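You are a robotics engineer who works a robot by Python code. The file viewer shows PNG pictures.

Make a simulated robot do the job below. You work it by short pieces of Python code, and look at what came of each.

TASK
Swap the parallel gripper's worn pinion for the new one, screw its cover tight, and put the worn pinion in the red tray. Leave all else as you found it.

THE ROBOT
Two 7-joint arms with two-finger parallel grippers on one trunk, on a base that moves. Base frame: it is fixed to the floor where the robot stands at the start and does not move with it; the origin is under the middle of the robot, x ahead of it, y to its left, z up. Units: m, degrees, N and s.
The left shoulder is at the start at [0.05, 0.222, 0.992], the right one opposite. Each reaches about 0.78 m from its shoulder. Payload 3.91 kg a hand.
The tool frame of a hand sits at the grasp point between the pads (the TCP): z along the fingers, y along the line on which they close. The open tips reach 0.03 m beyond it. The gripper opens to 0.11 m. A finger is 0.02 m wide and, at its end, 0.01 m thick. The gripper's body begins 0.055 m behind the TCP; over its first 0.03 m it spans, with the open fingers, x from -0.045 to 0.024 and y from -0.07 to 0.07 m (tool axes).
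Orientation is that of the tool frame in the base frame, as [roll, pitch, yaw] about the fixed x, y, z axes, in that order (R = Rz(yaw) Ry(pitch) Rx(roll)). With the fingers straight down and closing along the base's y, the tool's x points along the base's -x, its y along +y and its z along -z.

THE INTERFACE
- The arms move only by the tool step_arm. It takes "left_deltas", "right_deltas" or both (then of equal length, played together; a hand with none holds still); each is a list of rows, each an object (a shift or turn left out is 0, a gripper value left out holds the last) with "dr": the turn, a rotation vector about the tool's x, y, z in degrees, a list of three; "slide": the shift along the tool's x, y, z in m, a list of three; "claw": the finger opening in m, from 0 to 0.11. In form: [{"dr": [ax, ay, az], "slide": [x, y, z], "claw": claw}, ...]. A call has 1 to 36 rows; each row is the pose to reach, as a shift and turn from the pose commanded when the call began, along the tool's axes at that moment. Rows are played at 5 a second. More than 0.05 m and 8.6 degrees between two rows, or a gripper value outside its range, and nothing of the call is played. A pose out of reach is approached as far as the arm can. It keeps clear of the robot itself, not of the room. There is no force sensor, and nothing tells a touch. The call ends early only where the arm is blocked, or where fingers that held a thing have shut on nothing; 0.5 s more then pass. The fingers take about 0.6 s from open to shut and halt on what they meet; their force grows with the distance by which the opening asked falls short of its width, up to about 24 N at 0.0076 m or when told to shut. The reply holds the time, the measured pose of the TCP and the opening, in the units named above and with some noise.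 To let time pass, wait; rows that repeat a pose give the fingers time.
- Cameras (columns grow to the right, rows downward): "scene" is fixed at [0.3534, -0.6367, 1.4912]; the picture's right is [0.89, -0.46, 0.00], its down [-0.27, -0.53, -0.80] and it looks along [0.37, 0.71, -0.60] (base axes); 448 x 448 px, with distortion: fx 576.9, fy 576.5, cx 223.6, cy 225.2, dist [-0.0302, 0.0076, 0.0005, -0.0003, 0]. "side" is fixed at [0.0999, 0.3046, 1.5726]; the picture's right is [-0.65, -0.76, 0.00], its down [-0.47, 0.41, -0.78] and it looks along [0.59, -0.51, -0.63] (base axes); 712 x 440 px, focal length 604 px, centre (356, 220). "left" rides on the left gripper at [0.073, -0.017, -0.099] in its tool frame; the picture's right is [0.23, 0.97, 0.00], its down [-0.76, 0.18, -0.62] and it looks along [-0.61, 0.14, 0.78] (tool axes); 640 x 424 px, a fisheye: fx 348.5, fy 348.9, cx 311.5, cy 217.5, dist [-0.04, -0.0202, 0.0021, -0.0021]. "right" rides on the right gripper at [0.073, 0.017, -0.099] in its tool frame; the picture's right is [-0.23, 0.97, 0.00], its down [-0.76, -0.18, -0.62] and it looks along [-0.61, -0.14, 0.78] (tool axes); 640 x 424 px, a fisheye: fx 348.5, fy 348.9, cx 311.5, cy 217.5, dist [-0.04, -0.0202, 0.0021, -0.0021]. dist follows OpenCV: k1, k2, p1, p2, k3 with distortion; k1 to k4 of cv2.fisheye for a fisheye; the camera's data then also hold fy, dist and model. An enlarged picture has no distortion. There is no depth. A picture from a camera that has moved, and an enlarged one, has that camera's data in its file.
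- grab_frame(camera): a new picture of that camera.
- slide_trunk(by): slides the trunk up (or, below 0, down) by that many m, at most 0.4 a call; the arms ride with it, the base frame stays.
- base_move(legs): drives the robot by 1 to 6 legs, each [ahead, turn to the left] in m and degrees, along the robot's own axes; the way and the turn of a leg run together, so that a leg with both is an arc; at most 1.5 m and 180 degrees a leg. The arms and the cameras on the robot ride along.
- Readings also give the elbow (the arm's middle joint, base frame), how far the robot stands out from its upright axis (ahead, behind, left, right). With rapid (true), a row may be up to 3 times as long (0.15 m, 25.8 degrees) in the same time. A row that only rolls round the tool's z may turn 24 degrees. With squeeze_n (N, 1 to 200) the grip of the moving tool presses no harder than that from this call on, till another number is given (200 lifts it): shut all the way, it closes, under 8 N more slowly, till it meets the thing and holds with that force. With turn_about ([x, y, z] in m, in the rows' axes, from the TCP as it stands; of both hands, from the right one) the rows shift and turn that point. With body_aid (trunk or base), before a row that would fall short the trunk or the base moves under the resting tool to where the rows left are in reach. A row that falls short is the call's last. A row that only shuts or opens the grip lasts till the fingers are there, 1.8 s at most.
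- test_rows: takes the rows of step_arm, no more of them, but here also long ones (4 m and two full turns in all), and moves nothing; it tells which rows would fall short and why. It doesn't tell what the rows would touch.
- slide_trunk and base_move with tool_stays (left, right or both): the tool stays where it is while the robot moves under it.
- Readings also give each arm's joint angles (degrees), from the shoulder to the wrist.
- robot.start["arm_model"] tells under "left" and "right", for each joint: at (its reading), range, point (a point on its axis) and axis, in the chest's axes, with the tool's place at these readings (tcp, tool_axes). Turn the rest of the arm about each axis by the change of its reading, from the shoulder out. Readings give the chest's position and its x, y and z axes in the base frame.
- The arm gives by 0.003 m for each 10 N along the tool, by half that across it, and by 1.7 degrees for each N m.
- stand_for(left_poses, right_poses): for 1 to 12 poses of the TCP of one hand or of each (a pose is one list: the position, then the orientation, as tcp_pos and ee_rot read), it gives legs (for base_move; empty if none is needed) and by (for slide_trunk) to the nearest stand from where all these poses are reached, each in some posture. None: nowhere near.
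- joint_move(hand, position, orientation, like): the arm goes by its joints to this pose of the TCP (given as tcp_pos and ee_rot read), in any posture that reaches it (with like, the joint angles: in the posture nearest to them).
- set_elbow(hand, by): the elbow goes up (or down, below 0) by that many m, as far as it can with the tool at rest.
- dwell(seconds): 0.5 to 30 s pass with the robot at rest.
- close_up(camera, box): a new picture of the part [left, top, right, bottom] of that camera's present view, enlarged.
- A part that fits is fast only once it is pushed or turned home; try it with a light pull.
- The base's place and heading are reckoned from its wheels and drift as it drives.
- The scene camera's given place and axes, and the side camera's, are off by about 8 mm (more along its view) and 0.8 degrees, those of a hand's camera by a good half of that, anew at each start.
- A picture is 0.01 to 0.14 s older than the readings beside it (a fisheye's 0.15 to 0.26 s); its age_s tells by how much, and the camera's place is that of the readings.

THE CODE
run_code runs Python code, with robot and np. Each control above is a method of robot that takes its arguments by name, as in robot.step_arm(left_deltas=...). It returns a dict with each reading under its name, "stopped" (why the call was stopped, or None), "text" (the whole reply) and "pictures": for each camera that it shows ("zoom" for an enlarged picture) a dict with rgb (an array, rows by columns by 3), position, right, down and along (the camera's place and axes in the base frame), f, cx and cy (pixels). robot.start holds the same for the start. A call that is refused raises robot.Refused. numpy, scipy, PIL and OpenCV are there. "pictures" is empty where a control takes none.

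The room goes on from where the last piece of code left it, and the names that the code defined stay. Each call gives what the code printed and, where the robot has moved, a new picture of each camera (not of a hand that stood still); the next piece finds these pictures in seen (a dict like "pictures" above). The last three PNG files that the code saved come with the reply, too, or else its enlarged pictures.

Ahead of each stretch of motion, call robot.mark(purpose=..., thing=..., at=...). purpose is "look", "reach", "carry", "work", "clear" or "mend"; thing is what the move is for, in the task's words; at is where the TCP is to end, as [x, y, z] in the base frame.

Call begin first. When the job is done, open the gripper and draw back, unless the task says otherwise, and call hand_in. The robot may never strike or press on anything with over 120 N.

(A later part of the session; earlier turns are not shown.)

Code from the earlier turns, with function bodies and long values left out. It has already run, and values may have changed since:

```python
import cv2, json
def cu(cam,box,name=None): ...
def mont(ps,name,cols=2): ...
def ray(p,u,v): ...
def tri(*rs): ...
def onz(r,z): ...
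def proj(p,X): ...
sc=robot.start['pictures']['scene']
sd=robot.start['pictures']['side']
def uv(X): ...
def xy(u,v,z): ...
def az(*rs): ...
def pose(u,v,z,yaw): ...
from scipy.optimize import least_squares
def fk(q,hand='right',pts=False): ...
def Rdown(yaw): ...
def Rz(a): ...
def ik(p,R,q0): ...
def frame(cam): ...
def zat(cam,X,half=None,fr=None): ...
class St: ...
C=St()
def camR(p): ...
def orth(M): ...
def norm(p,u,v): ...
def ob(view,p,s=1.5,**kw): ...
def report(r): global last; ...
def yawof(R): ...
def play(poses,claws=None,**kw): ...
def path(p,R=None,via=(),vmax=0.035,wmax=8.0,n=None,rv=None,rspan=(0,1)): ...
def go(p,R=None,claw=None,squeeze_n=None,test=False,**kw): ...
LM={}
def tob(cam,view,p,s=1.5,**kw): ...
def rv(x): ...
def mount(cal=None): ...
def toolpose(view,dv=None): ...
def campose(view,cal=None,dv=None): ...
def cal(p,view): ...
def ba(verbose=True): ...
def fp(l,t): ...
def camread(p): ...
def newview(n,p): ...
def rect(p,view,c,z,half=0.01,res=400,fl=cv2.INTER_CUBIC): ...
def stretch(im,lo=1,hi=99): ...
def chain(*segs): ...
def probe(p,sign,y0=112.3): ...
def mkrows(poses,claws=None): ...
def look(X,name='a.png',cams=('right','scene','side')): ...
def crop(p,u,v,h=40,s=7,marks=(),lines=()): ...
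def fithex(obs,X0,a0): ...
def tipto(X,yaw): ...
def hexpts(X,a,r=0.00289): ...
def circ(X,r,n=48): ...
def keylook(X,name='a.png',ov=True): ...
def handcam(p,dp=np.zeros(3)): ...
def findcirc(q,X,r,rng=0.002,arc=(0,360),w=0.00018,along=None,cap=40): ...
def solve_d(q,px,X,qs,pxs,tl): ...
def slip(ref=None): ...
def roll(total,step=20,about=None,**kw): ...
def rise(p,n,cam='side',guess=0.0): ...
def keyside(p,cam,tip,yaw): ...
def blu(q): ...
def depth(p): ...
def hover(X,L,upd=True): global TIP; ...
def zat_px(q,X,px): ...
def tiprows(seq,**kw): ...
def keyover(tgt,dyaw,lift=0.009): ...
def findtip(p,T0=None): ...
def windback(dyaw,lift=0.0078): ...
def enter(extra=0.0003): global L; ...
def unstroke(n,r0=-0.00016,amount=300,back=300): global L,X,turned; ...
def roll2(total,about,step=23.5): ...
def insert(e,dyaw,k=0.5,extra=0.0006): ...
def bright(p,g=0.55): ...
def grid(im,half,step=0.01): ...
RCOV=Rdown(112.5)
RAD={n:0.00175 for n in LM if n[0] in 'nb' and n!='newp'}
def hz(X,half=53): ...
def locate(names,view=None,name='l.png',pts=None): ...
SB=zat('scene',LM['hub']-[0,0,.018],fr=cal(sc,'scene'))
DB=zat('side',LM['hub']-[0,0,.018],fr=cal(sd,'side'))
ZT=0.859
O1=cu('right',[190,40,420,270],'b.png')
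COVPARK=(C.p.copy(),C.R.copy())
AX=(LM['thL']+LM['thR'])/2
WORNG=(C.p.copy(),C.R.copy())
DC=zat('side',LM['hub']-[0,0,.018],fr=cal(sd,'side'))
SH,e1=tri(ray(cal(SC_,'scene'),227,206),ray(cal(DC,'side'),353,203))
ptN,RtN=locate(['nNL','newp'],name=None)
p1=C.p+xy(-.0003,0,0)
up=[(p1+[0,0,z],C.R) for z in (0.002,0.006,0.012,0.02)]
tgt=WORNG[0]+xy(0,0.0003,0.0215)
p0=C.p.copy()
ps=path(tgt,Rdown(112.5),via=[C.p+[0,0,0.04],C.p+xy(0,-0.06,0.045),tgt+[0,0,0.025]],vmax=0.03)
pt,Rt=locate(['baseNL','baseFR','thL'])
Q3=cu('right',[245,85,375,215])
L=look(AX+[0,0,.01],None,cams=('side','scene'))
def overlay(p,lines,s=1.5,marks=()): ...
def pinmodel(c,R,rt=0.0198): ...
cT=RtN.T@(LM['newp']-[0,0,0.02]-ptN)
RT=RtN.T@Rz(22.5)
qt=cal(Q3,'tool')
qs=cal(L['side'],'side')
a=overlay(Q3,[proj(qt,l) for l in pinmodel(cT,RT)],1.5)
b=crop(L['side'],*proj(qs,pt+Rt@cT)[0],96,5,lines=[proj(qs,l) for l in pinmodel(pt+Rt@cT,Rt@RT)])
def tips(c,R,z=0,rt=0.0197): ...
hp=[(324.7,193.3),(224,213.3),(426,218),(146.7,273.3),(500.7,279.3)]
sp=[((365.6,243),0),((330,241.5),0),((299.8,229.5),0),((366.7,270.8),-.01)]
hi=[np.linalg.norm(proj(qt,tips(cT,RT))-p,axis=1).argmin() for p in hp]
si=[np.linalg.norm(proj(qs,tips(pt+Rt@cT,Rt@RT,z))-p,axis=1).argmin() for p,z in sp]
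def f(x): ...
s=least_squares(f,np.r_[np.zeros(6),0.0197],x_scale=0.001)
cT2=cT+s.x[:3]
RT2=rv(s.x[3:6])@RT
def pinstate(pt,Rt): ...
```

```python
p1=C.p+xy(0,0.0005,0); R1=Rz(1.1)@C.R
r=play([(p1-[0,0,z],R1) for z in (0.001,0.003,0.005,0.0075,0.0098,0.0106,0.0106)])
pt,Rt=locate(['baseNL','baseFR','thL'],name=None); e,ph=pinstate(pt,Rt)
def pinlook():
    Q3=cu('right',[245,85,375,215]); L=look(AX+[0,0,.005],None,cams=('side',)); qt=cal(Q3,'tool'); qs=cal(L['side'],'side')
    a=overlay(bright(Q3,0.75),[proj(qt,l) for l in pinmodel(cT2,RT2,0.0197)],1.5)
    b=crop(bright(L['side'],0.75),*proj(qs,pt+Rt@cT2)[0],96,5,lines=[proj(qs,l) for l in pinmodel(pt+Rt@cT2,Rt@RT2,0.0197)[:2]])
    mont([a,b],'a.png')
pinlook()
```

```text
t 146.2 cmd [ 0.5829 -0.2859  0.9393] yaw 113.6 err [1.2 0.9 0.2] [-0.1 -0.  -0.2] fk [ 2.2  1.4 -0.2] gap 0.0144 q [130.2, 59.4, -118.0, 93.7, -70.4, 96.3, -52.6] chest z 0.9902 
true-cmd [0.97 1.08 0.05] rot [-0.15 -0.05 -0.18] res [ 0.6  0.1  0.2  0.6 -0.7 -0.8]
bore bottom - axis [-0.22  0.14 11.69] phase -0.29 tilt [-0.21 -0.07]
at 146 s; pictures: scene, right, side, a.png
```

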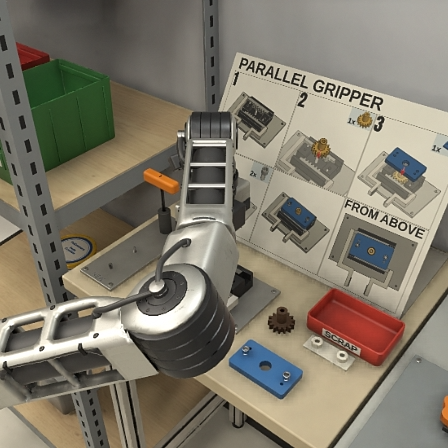

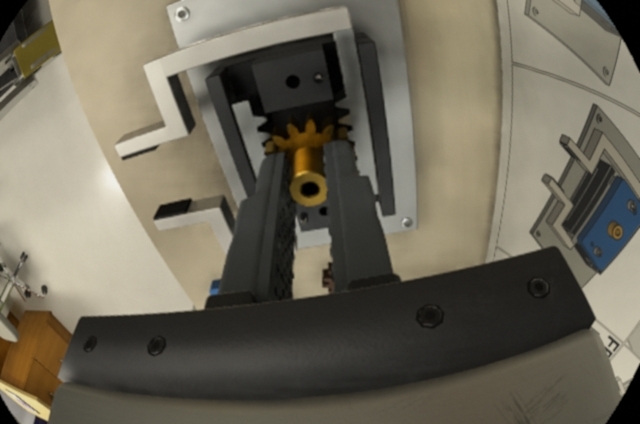

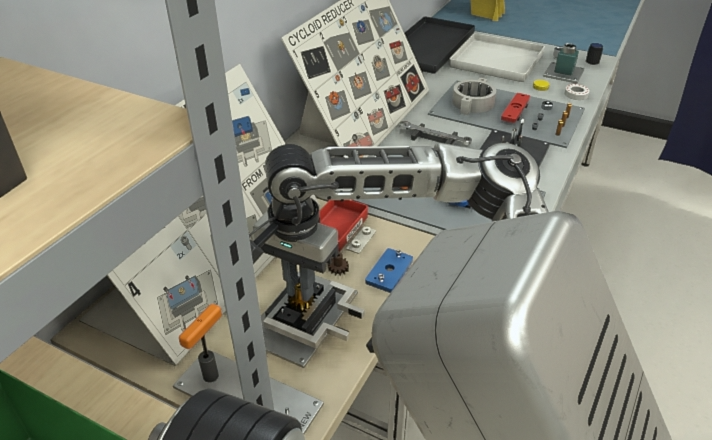

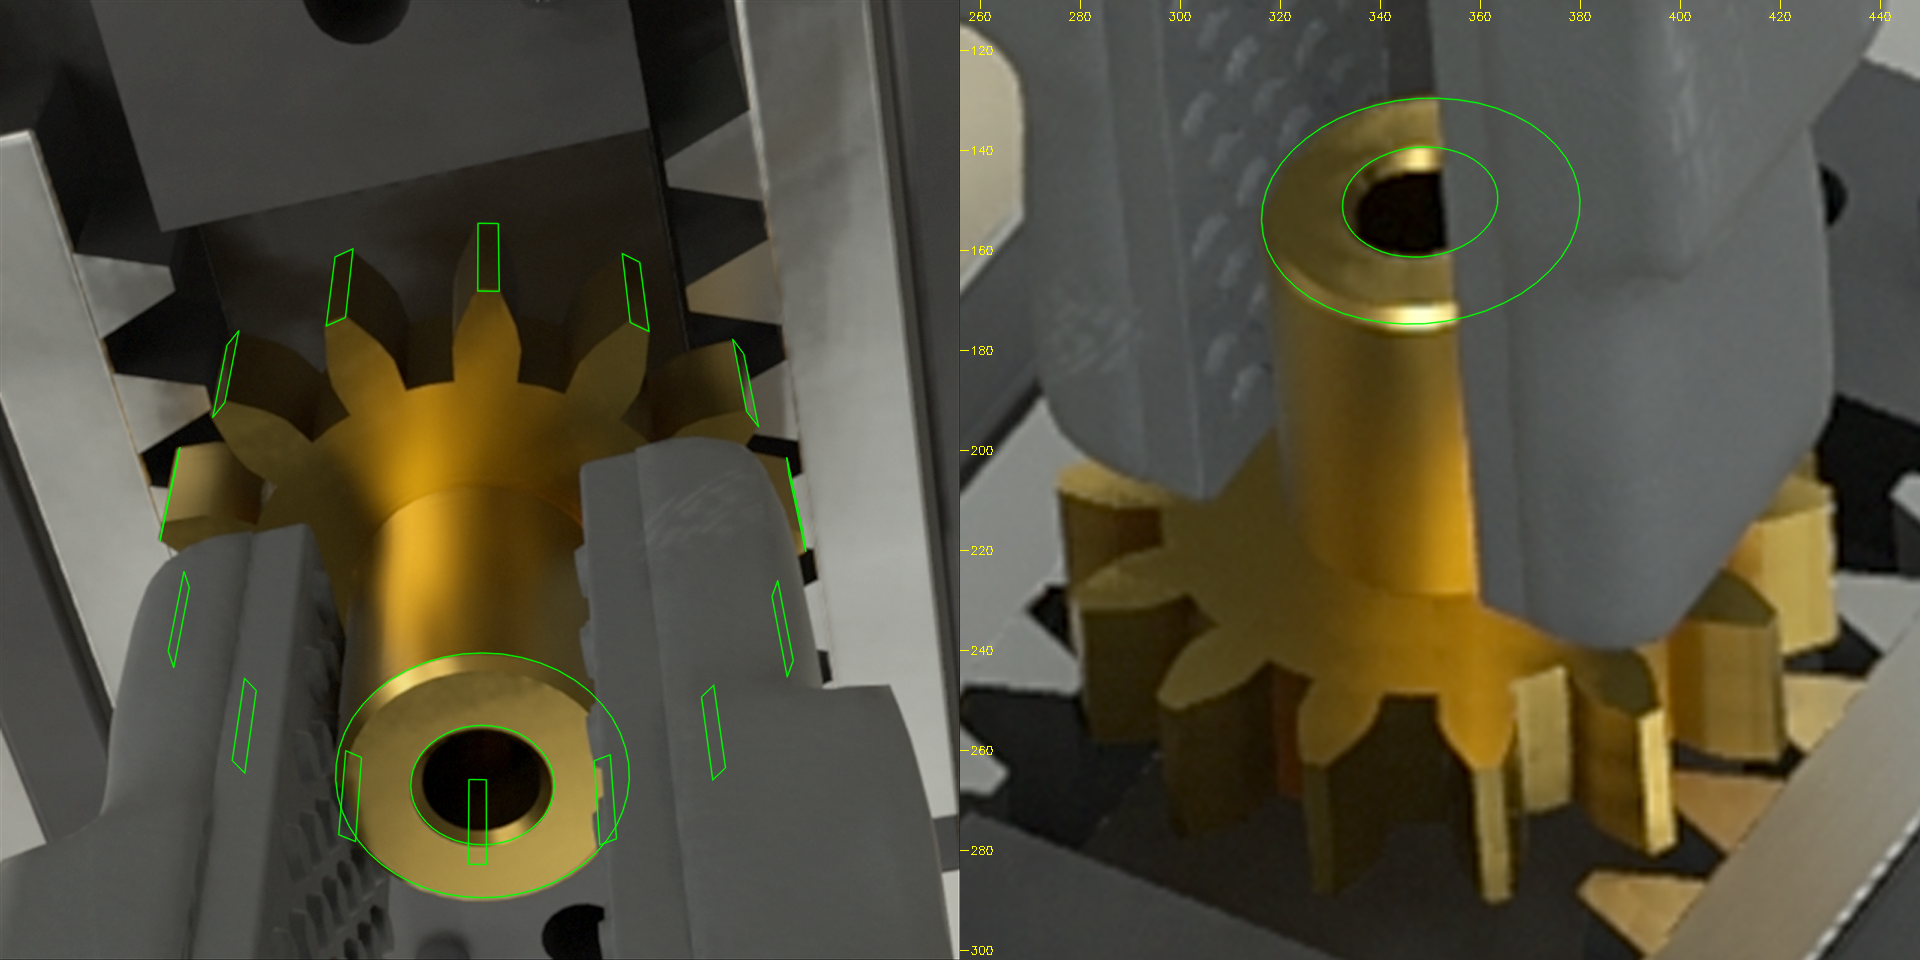

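```python
p1=C.p+xy(0.00015,0,0); R1=Rz(0.2)@C.R
r=play([(p1-[0,0,z],R1) for z in (0.001,0.0025,0.004,0.0065,0.009,0.011,0.0125,0.013)])
pt,Rt=locate(['baseNL','baseFR','thL'],name=None); e,ph=pinstate(pt,Rt); pinlook()
```

```text
t 148.0 cmd [ 0.5831 -0.2859  0.9263] yaw 113.8 err [0.6 0.8 2.6] [ 0.  -0.1  0.2] fk [1.4 1.1 1.5] gap 0.0144 q [129.0, 60.1, -118.2, 94.7, -71.2, 95.0, -52.7] chest z 0.9903 
true-cmd [0.75 0.78 1.81] rot [-0.13 -0.07 -0.31] res [ 0.1 -0.1 -0.2  0.6  0.1 -0.5]
bore bottom - axis [-0.27 -0.16  0.45] phase -0.22 tilt [-0.23 -0.09]
at 148 s; pictures: scene, right, side, a.png
```

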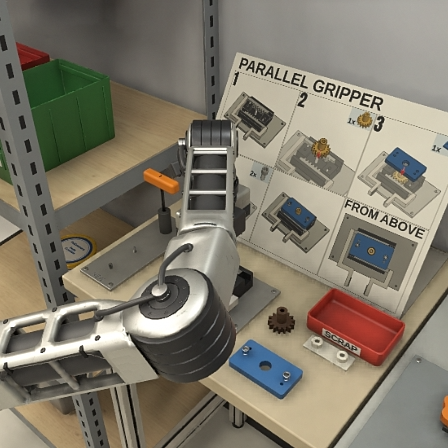

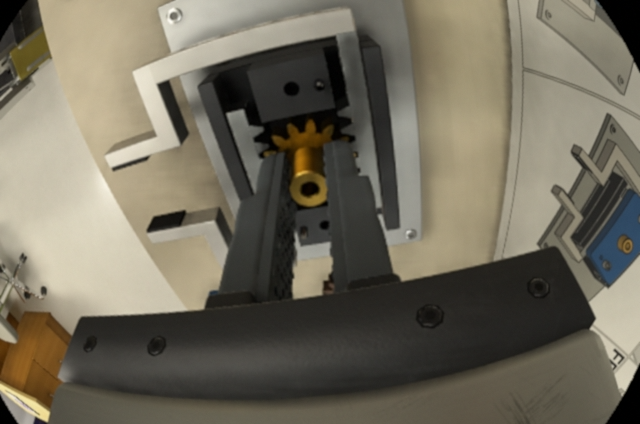

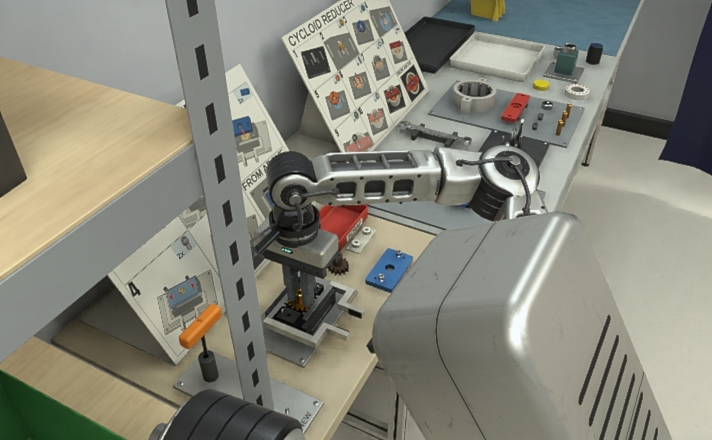

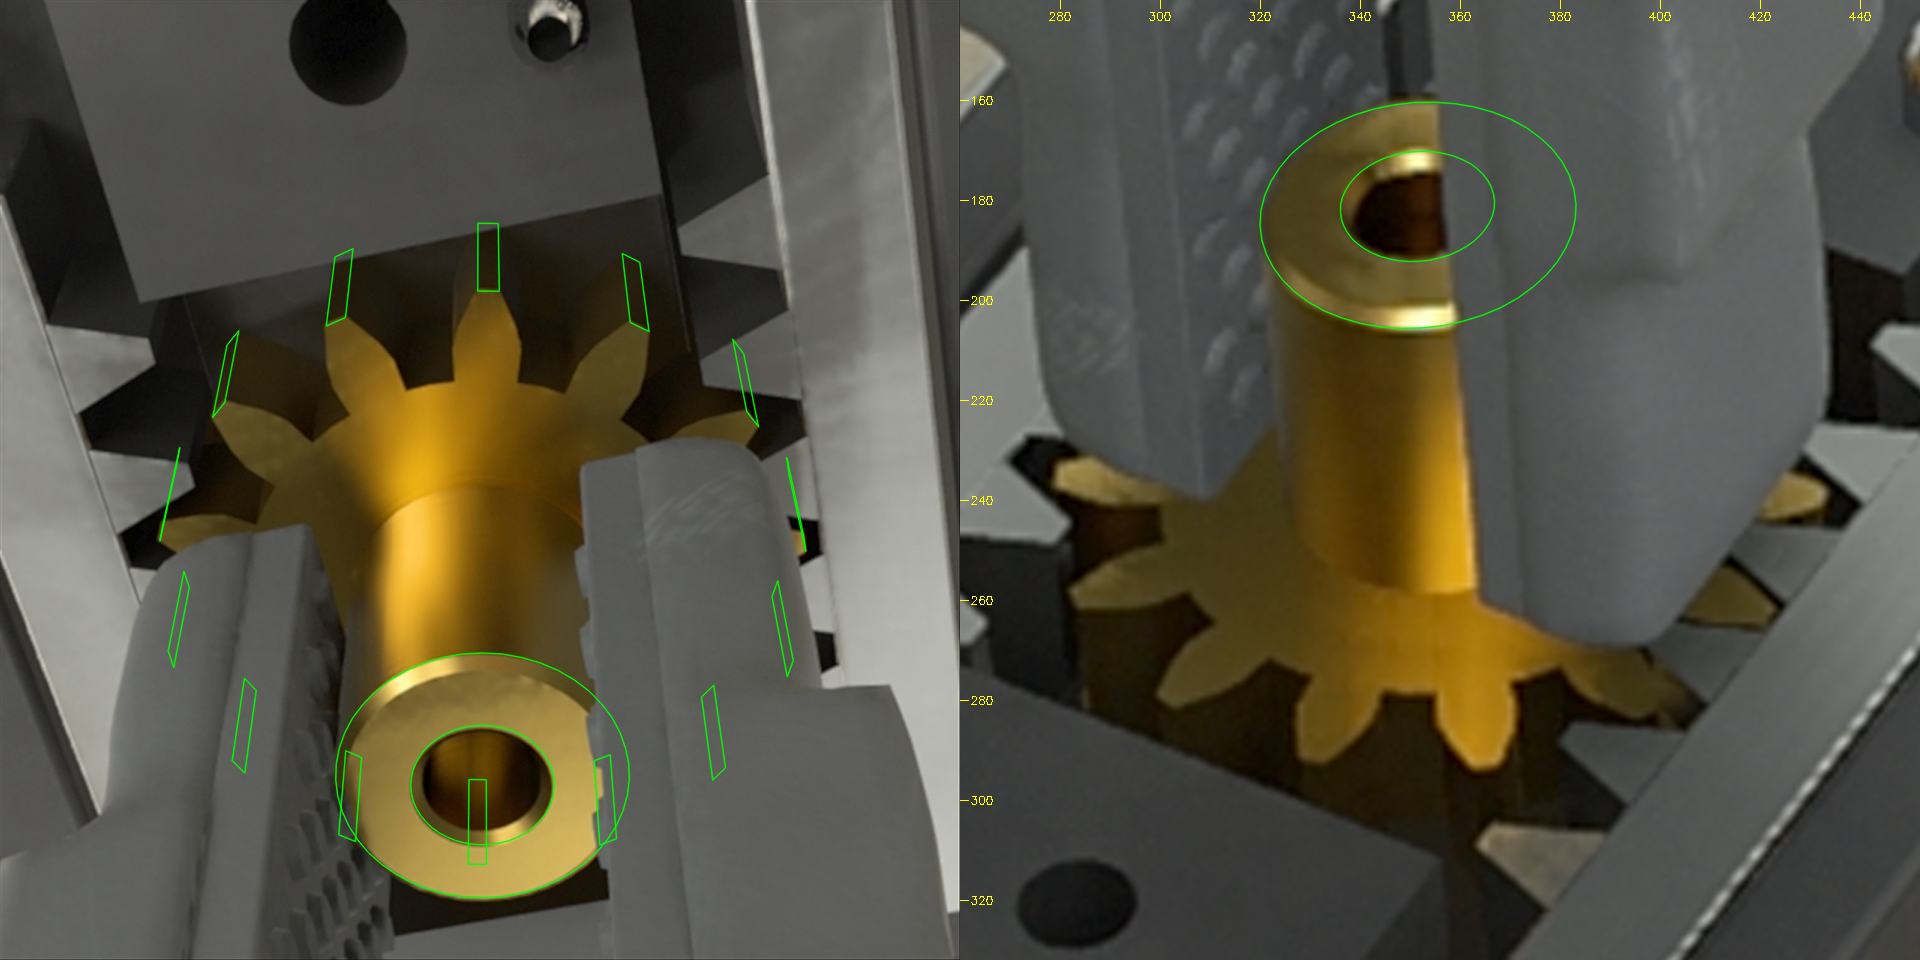

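```python
robot.mark(purpose="clear",thing="new pinion",at=[float(x) for x in C.p+[0,0,0.03]])
r=play([(C.p+[0,0,0.0005],C.R)]*2,[None,0.034])
robot.mark(purpose="reach",thing="cover",at=[float(x) for x in COVPARK[0]])
tgt=COVPARK[0]+[0,0,0.02]
ps=path(tgt,RCOV,via=[C.p+[0,0,0.05],C.p+[0,0,0.05],tgt+[0,0,0.06]])
print([uv(p).round(3) for p,_ in ps])
r=play(ps+[ps[-1]],[None]*2+[0.066]*(len(ps)-1))
SD_=zat('scene',LM['hub']-[0,0,.018],fr=cal(sc,'scene')); DD=zat('side',LM['hub']-[0,0,.018],fr=cal(sd,'side')); mont([SD_,DD,SB,DB],'b.png')
def covpts(c,yaw):
    R=Rz(yaw); return {'cL':(c+R@[0.0105,0.034,0],0.0023),'cC':(c.copy(),0.0084),'cR':(c+R@[-0.0105,-0.034,0],0.0023)}
print(Rz(-22.55)@(LM['dowL']-LM['dowR'])/2)
def findcover(c0,yaw0,dp=np.zeros(3),name='l.png'):
    out={};ims=[]
    for n,(Xn,rn) in covpts(c0,yaw0).items():
        p=hz(Xn); q=handcam(p,dp); c,s=findcirc(q,Xn,rn,rng=0.003,w=0.00015); px=proj(q,c)[0]; out[n]=(p,px,c)
        rp=np.linalg.norm(proj(q,circ(c,rn))-px,axis=1).max(); ims.append(cv2.resize(crop(bright(p,0.7),*px,int(max(35,rp*1.3)),4,lines=[proj(q,circ(c,rn))]),(400,400),interpolation=cv2.INTER_AREA))
    if name: mont(ims,name,3)
    return out
o=findcover(xy(0.506,-0.44,ZT+0.01),22.6)
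for n in o: print(n,uv(o[n][2])*1000)
d=o['cL'][2]-o['cR'][2]; d0=LM['dowL']-LM['dowR']; print('span',np.linalg.norm(d),np.linalg.norm(d0),'yaw diff',np.degrees(np.arctan2(d[1],d[0])-np.arctan2(d0[1],d0[0])))
```

```text
t 148.7 cmd [ 0.5831 -0.2859  0.9268] yaw 113.8 err [ 2.  -0.8 -1.2] [-0.   0.   0.3] fk [ 2.3 -0.  -1.9] gap 0.0343 q [128.7, 60.2, -118.3, 94.6, -71.4, 94.8, -53.0] chest z 0.9901 
[array([ 0.583, -0.286,  0.935]), array([ 0.58 , -0.293,  0.959]), array([ 0.567, -0.319,  0.968]), array([ 0.552, -0.346,  0.966]), array([ 0.539, -0.374,  0.961]), array([ 0.525, -0.4  ,  0.952]), array([ 0.513, -0.425,  0.938]), array([ 0.506, -0.439,  0.918]), array([ 0.505, -0.44 ,  0.91 ])]
t 150.9 cmd [ 0.505  -0.44    0.9096] yaw 112.5 err [ 1.4 -0.4 -0.5] [-0.   0.1  0.2] fk [ 0.5  0.9 -1.6] gap 0.0666 q [137.9, 89.6, -117.8, 100.9, -85.7, 109.7, -70.1] chest z 0.9913 
[0.0105 0.034  0.    ]
cL [ 515.0723 -406.1737  869.    ]
cC [ 504.9658 -439.69    869.    ]
cR [ 494.8129 -473.1876  869.    ]
span 0.07000931484818122 0.07107230940188061 yaw diff -0.21285116370574542
at 151 s; pictures: scene, right, side, b.png, l.png
```

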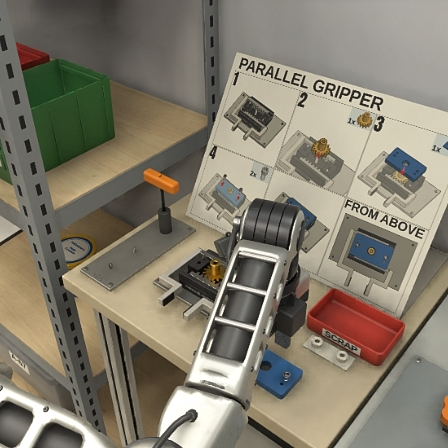

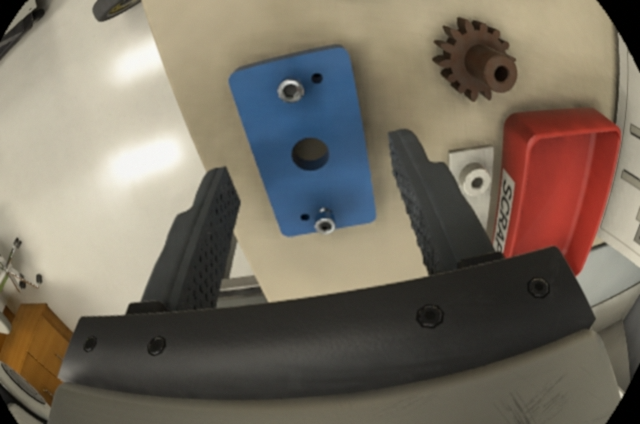

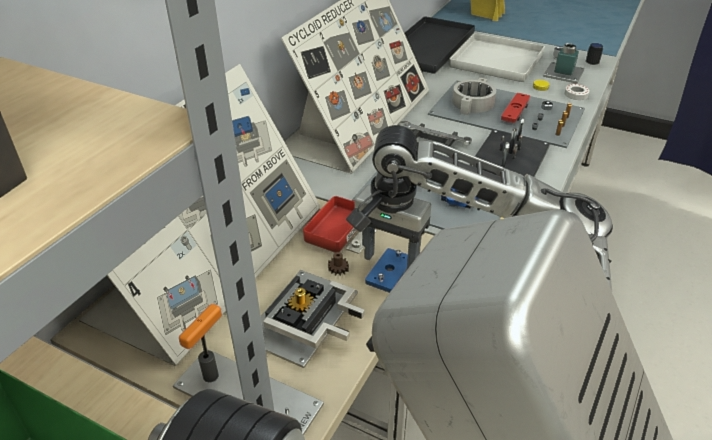

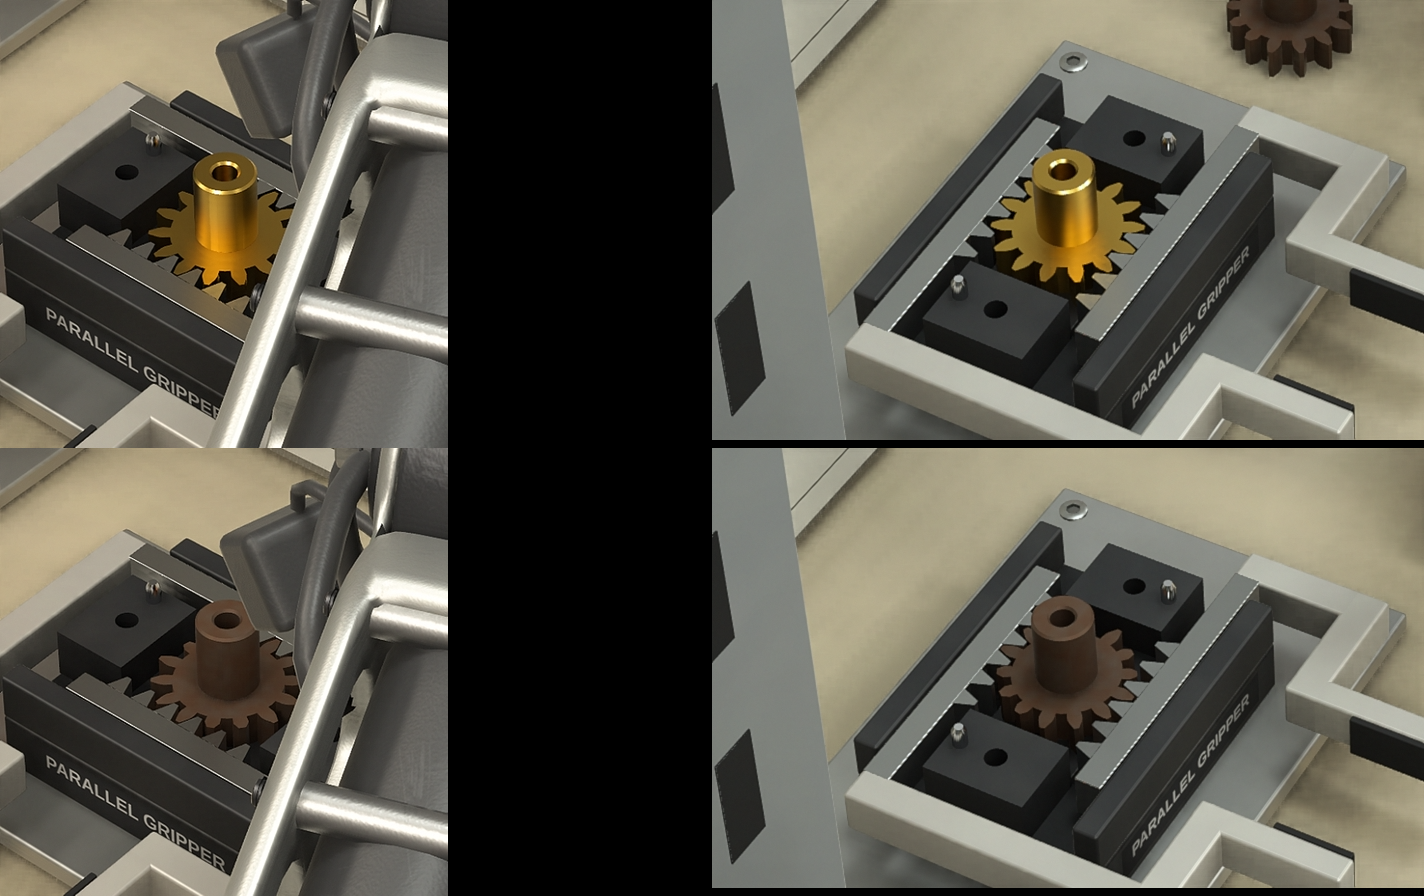

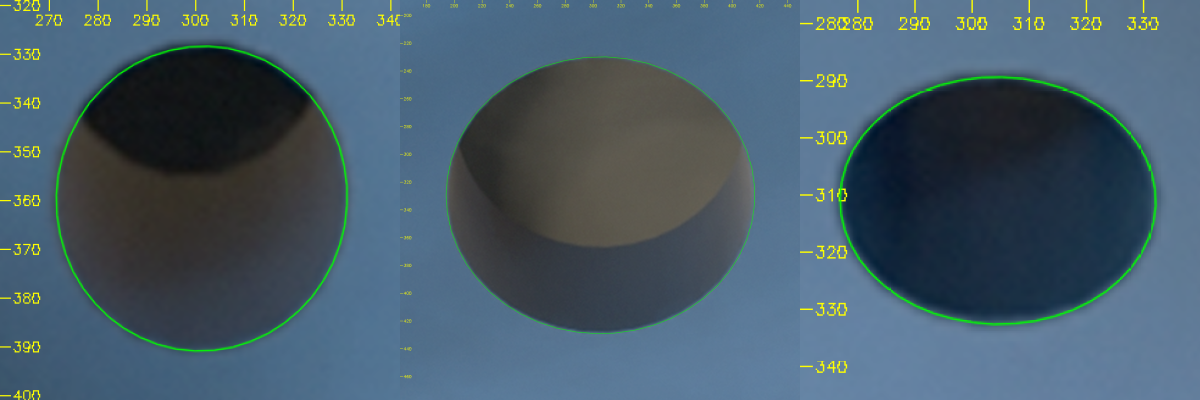

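```python
ps=path(np.r_[C.p[:2],0.8910],n=4)
r=play(ps+[ps[-1]]*2,[0.059]*(len(ps)+1)+[0.0])
CM={'cL':np.array([0.01048,0.03396,0]),'cC':np.zeros(3),'cR':np.array([-0.01048,-0.03396,0])}
def coverinhand(z0=0.0215):
    o=findcover(C.p+C.R@[0,0,z0],yawof(C.R)-90); t,Rm=mount(); R0=Rdown(90).T
    def f(x):
        R=rv(x[3:])@R0; r=[]
        for n,(p,px,c) in o.items():
            Xc=(x[:3]+R@CM[n]-t)@Rm; a,b=norm(p,*px); r+=[(Xc[0]-a*Xc[2])/0.00004,(Xc[1]-b*Xc[2])/0.00004]
        return np.r_[r,np.degrees(x[3:5])/[0.15,0.2]]
    s=least_squares(f,np.r_[0,0,z0,0,0,0],x_scale=0.001)
    print('cover in tool',(s.x[:3]*1000).round(2),np.degrees(s.x[3:]).round(2),s.fun.round(1)); return s.x[:3],rv(s.x[3:])@R0
cC,RC=coverinhand()
O4=cu('right',[190,40,420,270]); mont([O4,O1],'a.png')
```

```text
t 152.8 cmd [ 0.505 -0.44   0.891] yaw 112.5 err [ 0.8 -0.   0.4] [-0.   0.1  0.2] fk [ 0.5  1.  -0.8] gap 0.0495 q [136.0, 90.8, -118.6, 102.1, -86.9, 107.2, -70.2] chest z 0.9913 
cover in tool [-0.37 -0.4  21.84] [ 0.   -0.02  0.15] [ 0.1 -0.  -0.1  0.1  0.1 -0.1  0.  -0.1]
at 153 s; pictures: scene, right, side, l.png, a.png
```

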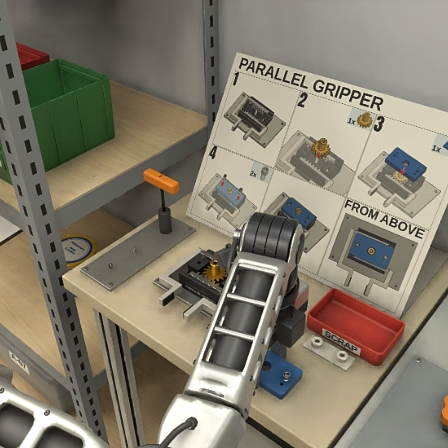

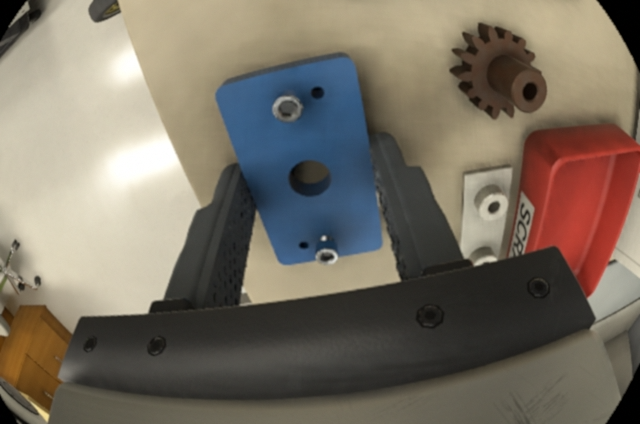

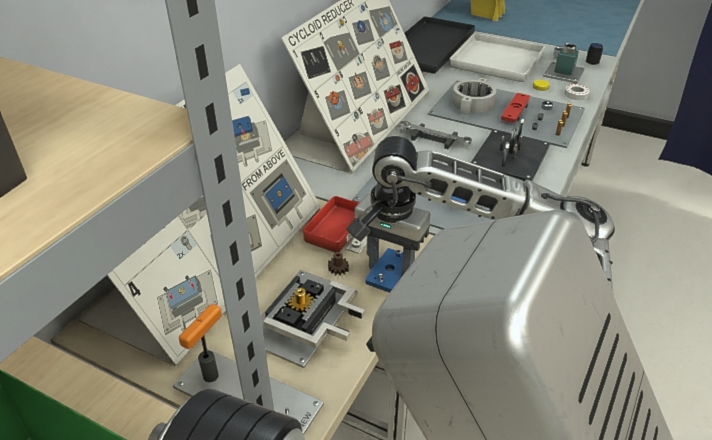

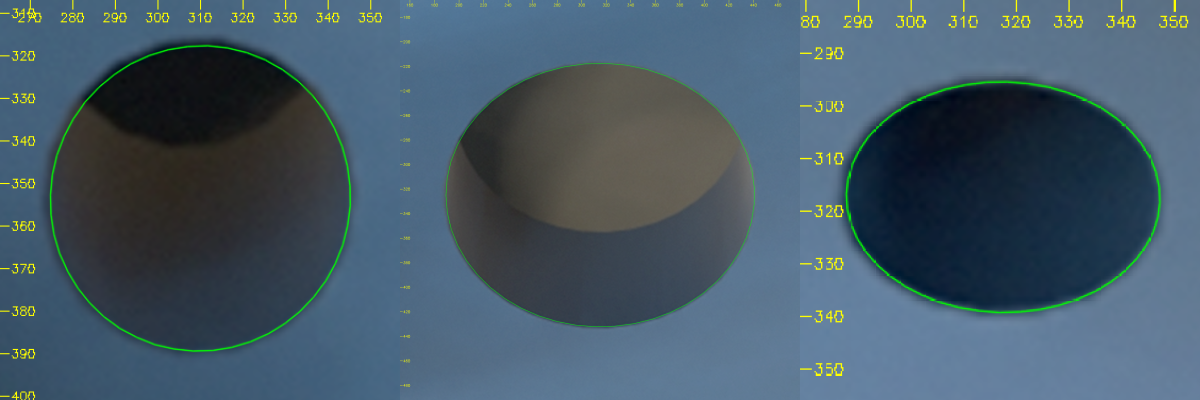

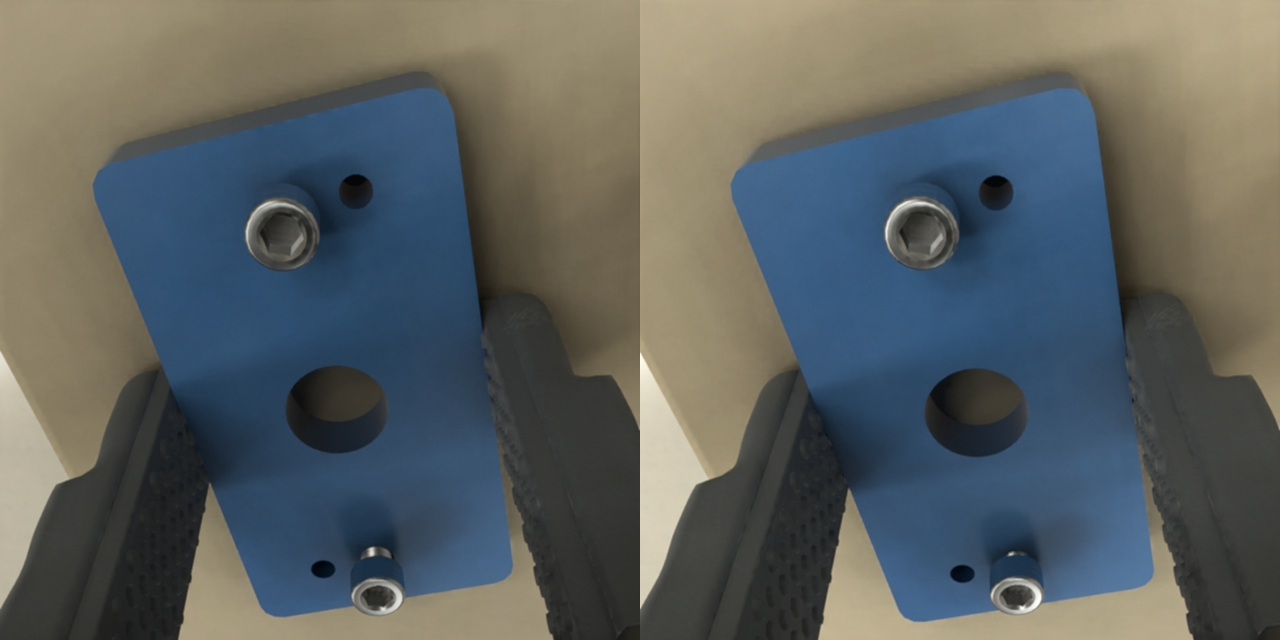

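```python
CT=np.r_[AX[:2],0.9051]
RC1=Rdown(112.55+0.15); seat=CT-RC1@cC
robot.mark(purpose="carry",thing="cover onto its dowels",at=[float(x) for x in seat])
tgt=seat+xy(-.0008,-.0011,0.0215)
up=[(C.p+[0,0,z],C.R) for z in (0.002,0.006,0.014)]
p0=C.p.copy(); C.p=up[-1][0]; ps=path(tgt,RC1,via=[C.p+[0,0,0.07],C.p+xy(.01,.02,0.08),tgt+[0,0,0.04]],vmax=0.027); C.p=p0
print([uv(p).round(3) for p,_ in ps])
r=play(up+ps+[ps[-1]])
pt,Rt=locate(['baseNL','baseFL'] if False else ['baseNL'],name='b.png')
cC,RC=coverinhand()
L=look(CT+[0,0,.01],None,cams=('side',)); O4=cu('right',[190,40,420,270]); mont([O4,L['side']],'a.png')
```

```text
[array([ 0.505, -0.44 ,  0.911]), array([ 0.506, -0.439,  0.929]), array([ 0.51 , -0.43 ,  0.952]), array([ 0.519, -0.412,  0.968]), array([ 0.531, -0.39 ,  0.975]), array([ 0.542, -0.367,  0.978]), array([ 0.554, -0.343,  0.977]), array([ 0.566, -0.32 ,  0.974]), array([ 0.577, -0.299,  0.966]), array([ 0.583, -0.287,  0.954]), array([ 0.583, -0.286,  0.948])]
t 156.2 cmd [ 0.5834 -0.286   0.9484] yaw 112.7 err [1.7 1.3 0.1] [-0.   0.1  0. ] fk [ 1.5 -0.  -0.8] gap 0.0495 q [130.6, 58.9, -117.5, 92.5, -69.8, 97.4, -52.1] chest z 0.9908 
true-cmd [ 1.67  0.65 -0.51] rot [ 0.02  0.03 -0.19] res [ 0.1 -0.1]
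cover in tool [-0.34 -0.41 21.75] [-0.01  0.03  0.12] [ 0.2  0.1 -0.4 -0.2  0.2  0.1 -0.   0.2]
at 156 s; pictures: scene, right, side, b.png, l.png, a.png
```

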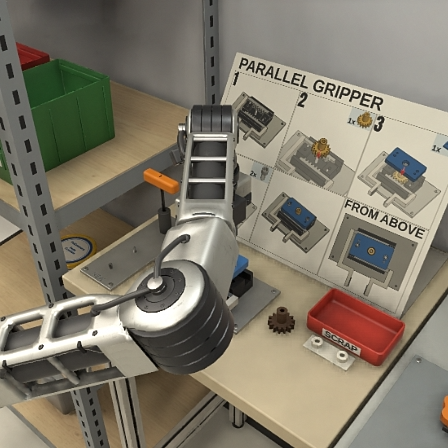

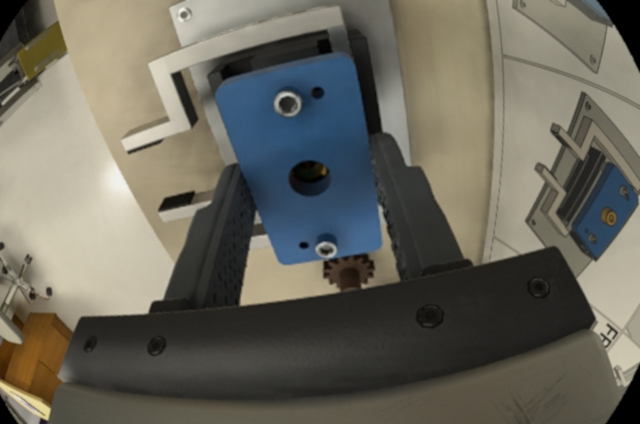

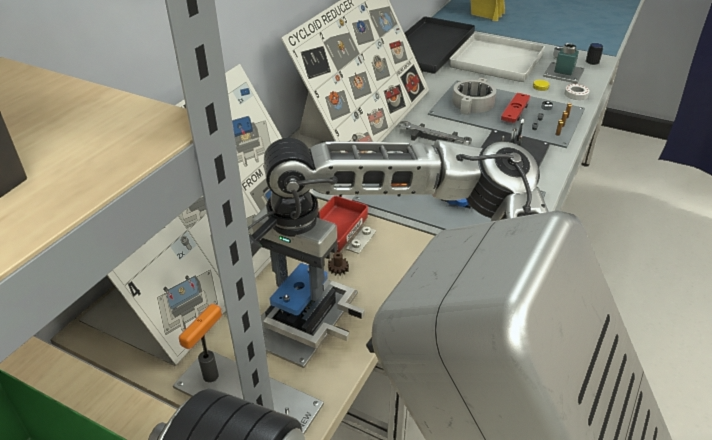

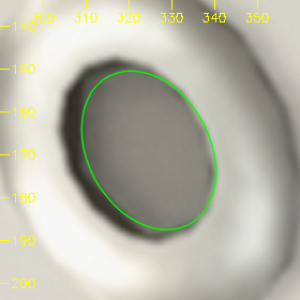

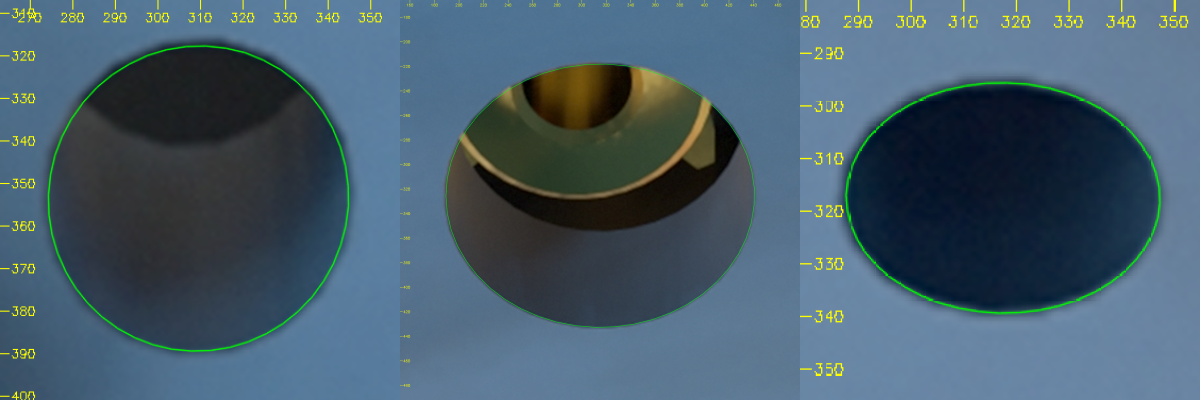

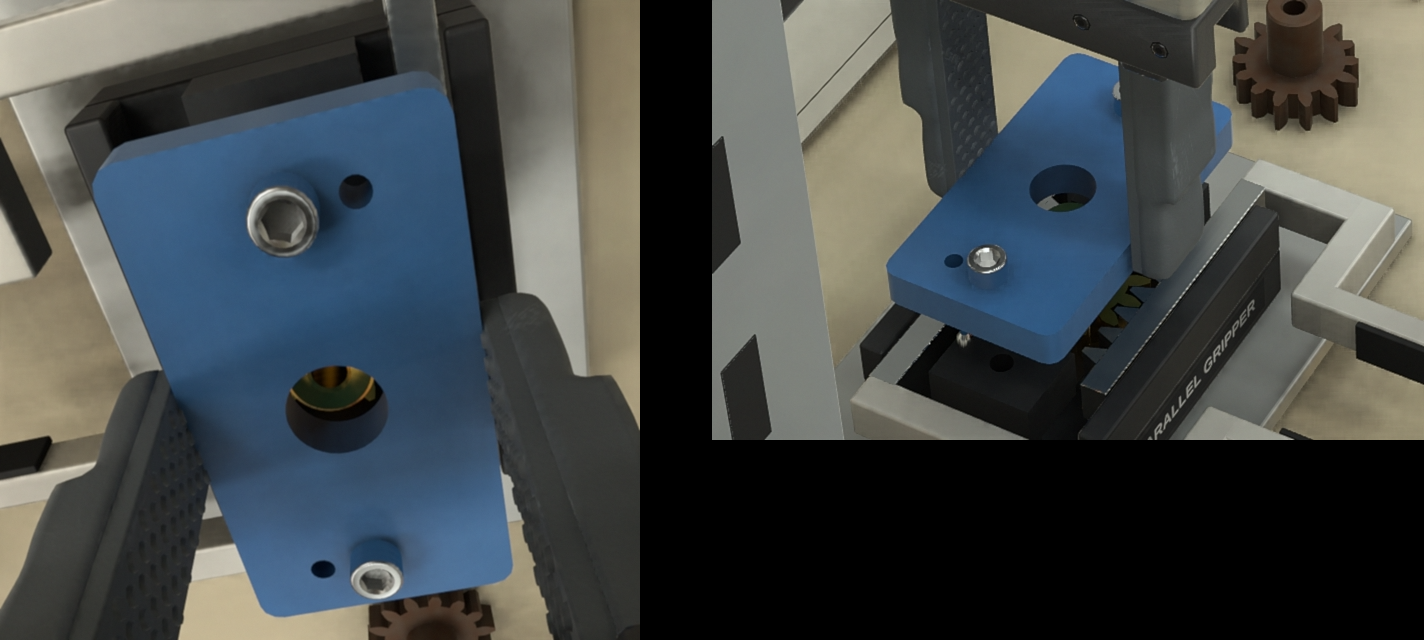

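```python
def covstate(usehub=True):
    ms=[]; p=hz(LM['baseNL']); q=handcam(p); c,s=findcirc(q,LM['baseNL'],RAD['baseNL'],rng=0.0028,w=0.00015); ms.append((LM['baseNL'],p,proj(q,c)[0],0.00015))
    dp=LM['baseNL']-c; R0=q['toolR']; ims=[]
    if usehub:
        H=np.r_[SH[:2],0.9138]; p=hz(H); q=handcam(p,dp); c,s=findcirc(q,H,0.0072,rng=0.0012,arc=(200,350),w=0.00012); ms.append((H,p,proj(q,c)[0],0.0002))
        ims.append(crop(p,*proj(q,c)[0],140,2,lines=[proj(q,circ(c,0.0072))]))
    ps_=zat('side',CT+[0,0,.008],fr=cal(sd,'side')); qs=cal(ps_,'side'); ss=[]; ln=[]
    for n,rn in (('cL',0.0023),('cC',0.0084)):
        tl=cC+RC@CM[n]; c,s=findcirc(qs,C.p+dp+R0@tl,rn,rng=0.003,w=0.0003); ss.append((tl,proj(qs,c)[0])); ln.append(proj(qs,circ(c,rn)))
    ims.append(crop(ps_,*(ss[0][1]+ss[1][1])/2,94,3,lines=ln)); mont(ims,'l.png')
    t,Rm=mount()
    def f(x):
        R=rv(x[3:])@R0; P_=C.p+x[:3]; r=[]
        for Xn,p,px,sg in ms:
            Xc=(Xn-P_-R@t)@(R@Rm); a,b=norm(p,*px); r+=[(Xc[0]-a*Xc[2])/sg,(Xc[1]-b*Xc[2])/sg]
        for tl,px in ss: r+=list((proj(qs,P_+R@tl)[0]-px)/0.5)
        return np.r_[r,x[:3]/0.002,np.degrees(x[3:])/[0.07,0.07,0.12]]
    s=least_squares(f,np.zeros(6),x_scale=0.001); R=rv(s.x[3:])@R0; e=C.p+s.x[:3]+R@cC-CT; dy=yawof(R@RC)-22.55
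    print('cover - seat',(uv(e)*1000).round(2),'yaw',round(dy,2),'tilt',np.degrees(uv((R@RC)[:,2]))[:2].round(2),'true-cmd',(uv(s.x[:3])*1000).round(2),'res',s.fun[:-6].round(1)); return e,dy
e,dy=covstate()
```

```text
cover - seat [ 1.1  -0.27 20.66] yaw -0.02 tilt [ 0.06 -0.06] true-cmd [ 1.93  0.79 -0.93] res [-0.7  0.2  1.5 -0.1  0.  -0.1 -0.2 -0.2]
at 156 s; pictures: l.png
```

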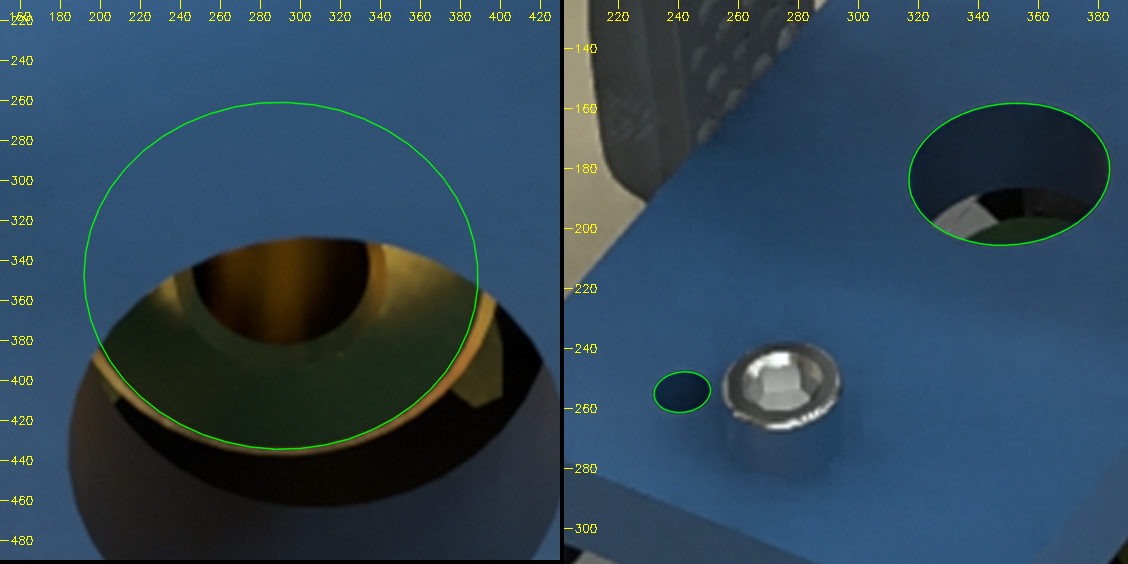

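```python
p1=C.p+xy(-0.001,0.00025,0)
r=play([(p1-[0,0,z],C.R) for z in (0.0002,0.001,0.0025,0.005,0.008,0.011,0.0126,0.0126)])
cC,RC=coverinhand(); e,dy=covstate()
```

```text
t 157.9 cmd [ 0.5824 -0.2857  0.9358] yaw 112.7 err [1.1 1.6 1.1] [-0.   0.1 -0. ] fk [ 0.6 -0.1 -0.1] gap 0.0495 q [129.6, 59.7, -117.8, 94.0, -70.6, 96.2, -51.5] chest z 0.9908 
cover in tool [-0.29 -0.42 21.68] [-0.02  0.09  0.15] [-0.1  0.2  0.1 -0.6 -0.1  0.3 -0.1  0.4]
cover - seat [-0.56  0.05  9.6 ] yaw -0.05 tilt [ 0.13 -0.07] true-cmd [1.31 0.83 0.55] res [-1.   0.1  2.1  0.4  0.  -0.1 -0.3 -0.5]
at 158 s; pictures: scene, right, side, l.png
```

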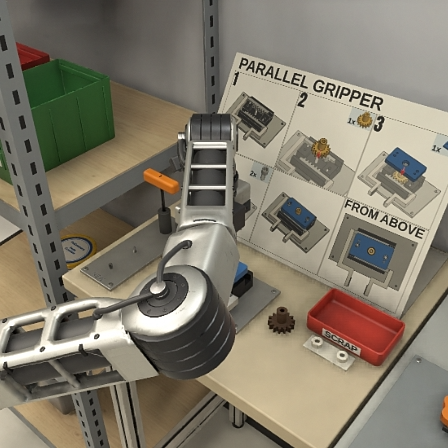

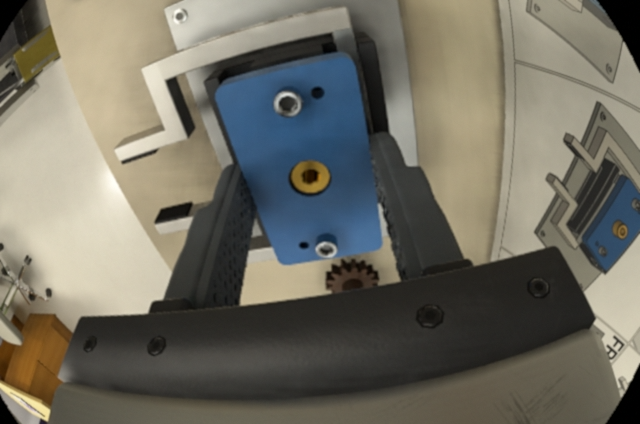

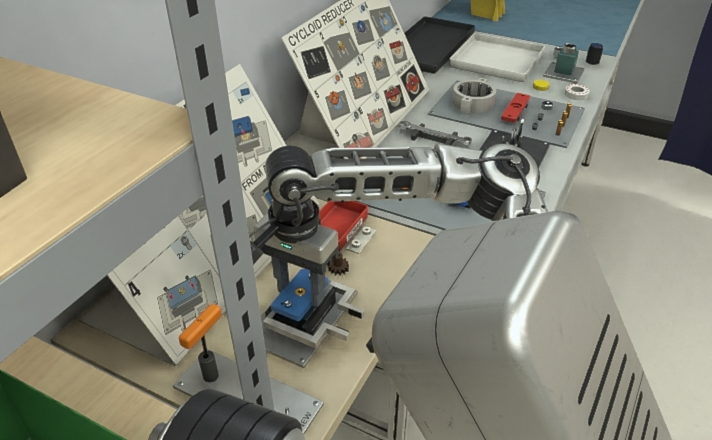

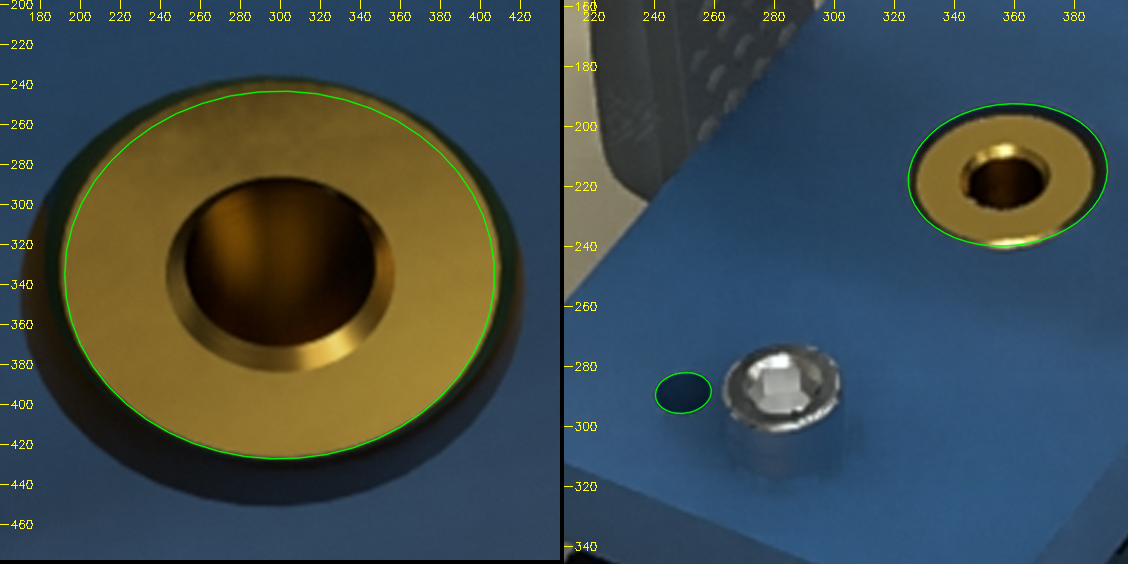

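```python
p1=C.p+xy(0.00045,0,0)
r=play([(p1-[0,0,z],C.R) for z in (0.001,0.0025,0.004,0.0055,0.007,0.0085,0.0098,0.0107,0.0107)])
cC,RC=coverinhand(); e,dy=covstate(False)
L=look(CT+[0,0,.005],None,cams=('side',)); O4=cu('right',[190,40,420,270]); mont([O4,L['side']],'a.png')
```

```text
t 159.8 cmd [ 0.5828 -0.2857  0.9251] yaw 112.7 err [0.7 0.2 0.8] [-0.   0.1 -0. ] fk [0.7 0.5 2. ] gap 0.0495 q [128.6, 60.1, -117.9, 94.7, -71.3, 95.0, -51.3] chest z 0.9909 
cover in tool [-0.36 -0.42 22.02] [ 0.01 -0.05  0.13] [ 0.1 -0.1 -0.2  0.3  0.1 -0.2  0.1 -0.2]
cover - seat [-0.11  0.21 -0.15] yaw -0.07 tilt [0.09 0.09] true-cmd [1.3  1.07 1.84] res [-0.2  0.2  0.2  0.5  0.1 -0.5]
at 160 s; pictures: scene, right, side, l.png, a.png
```

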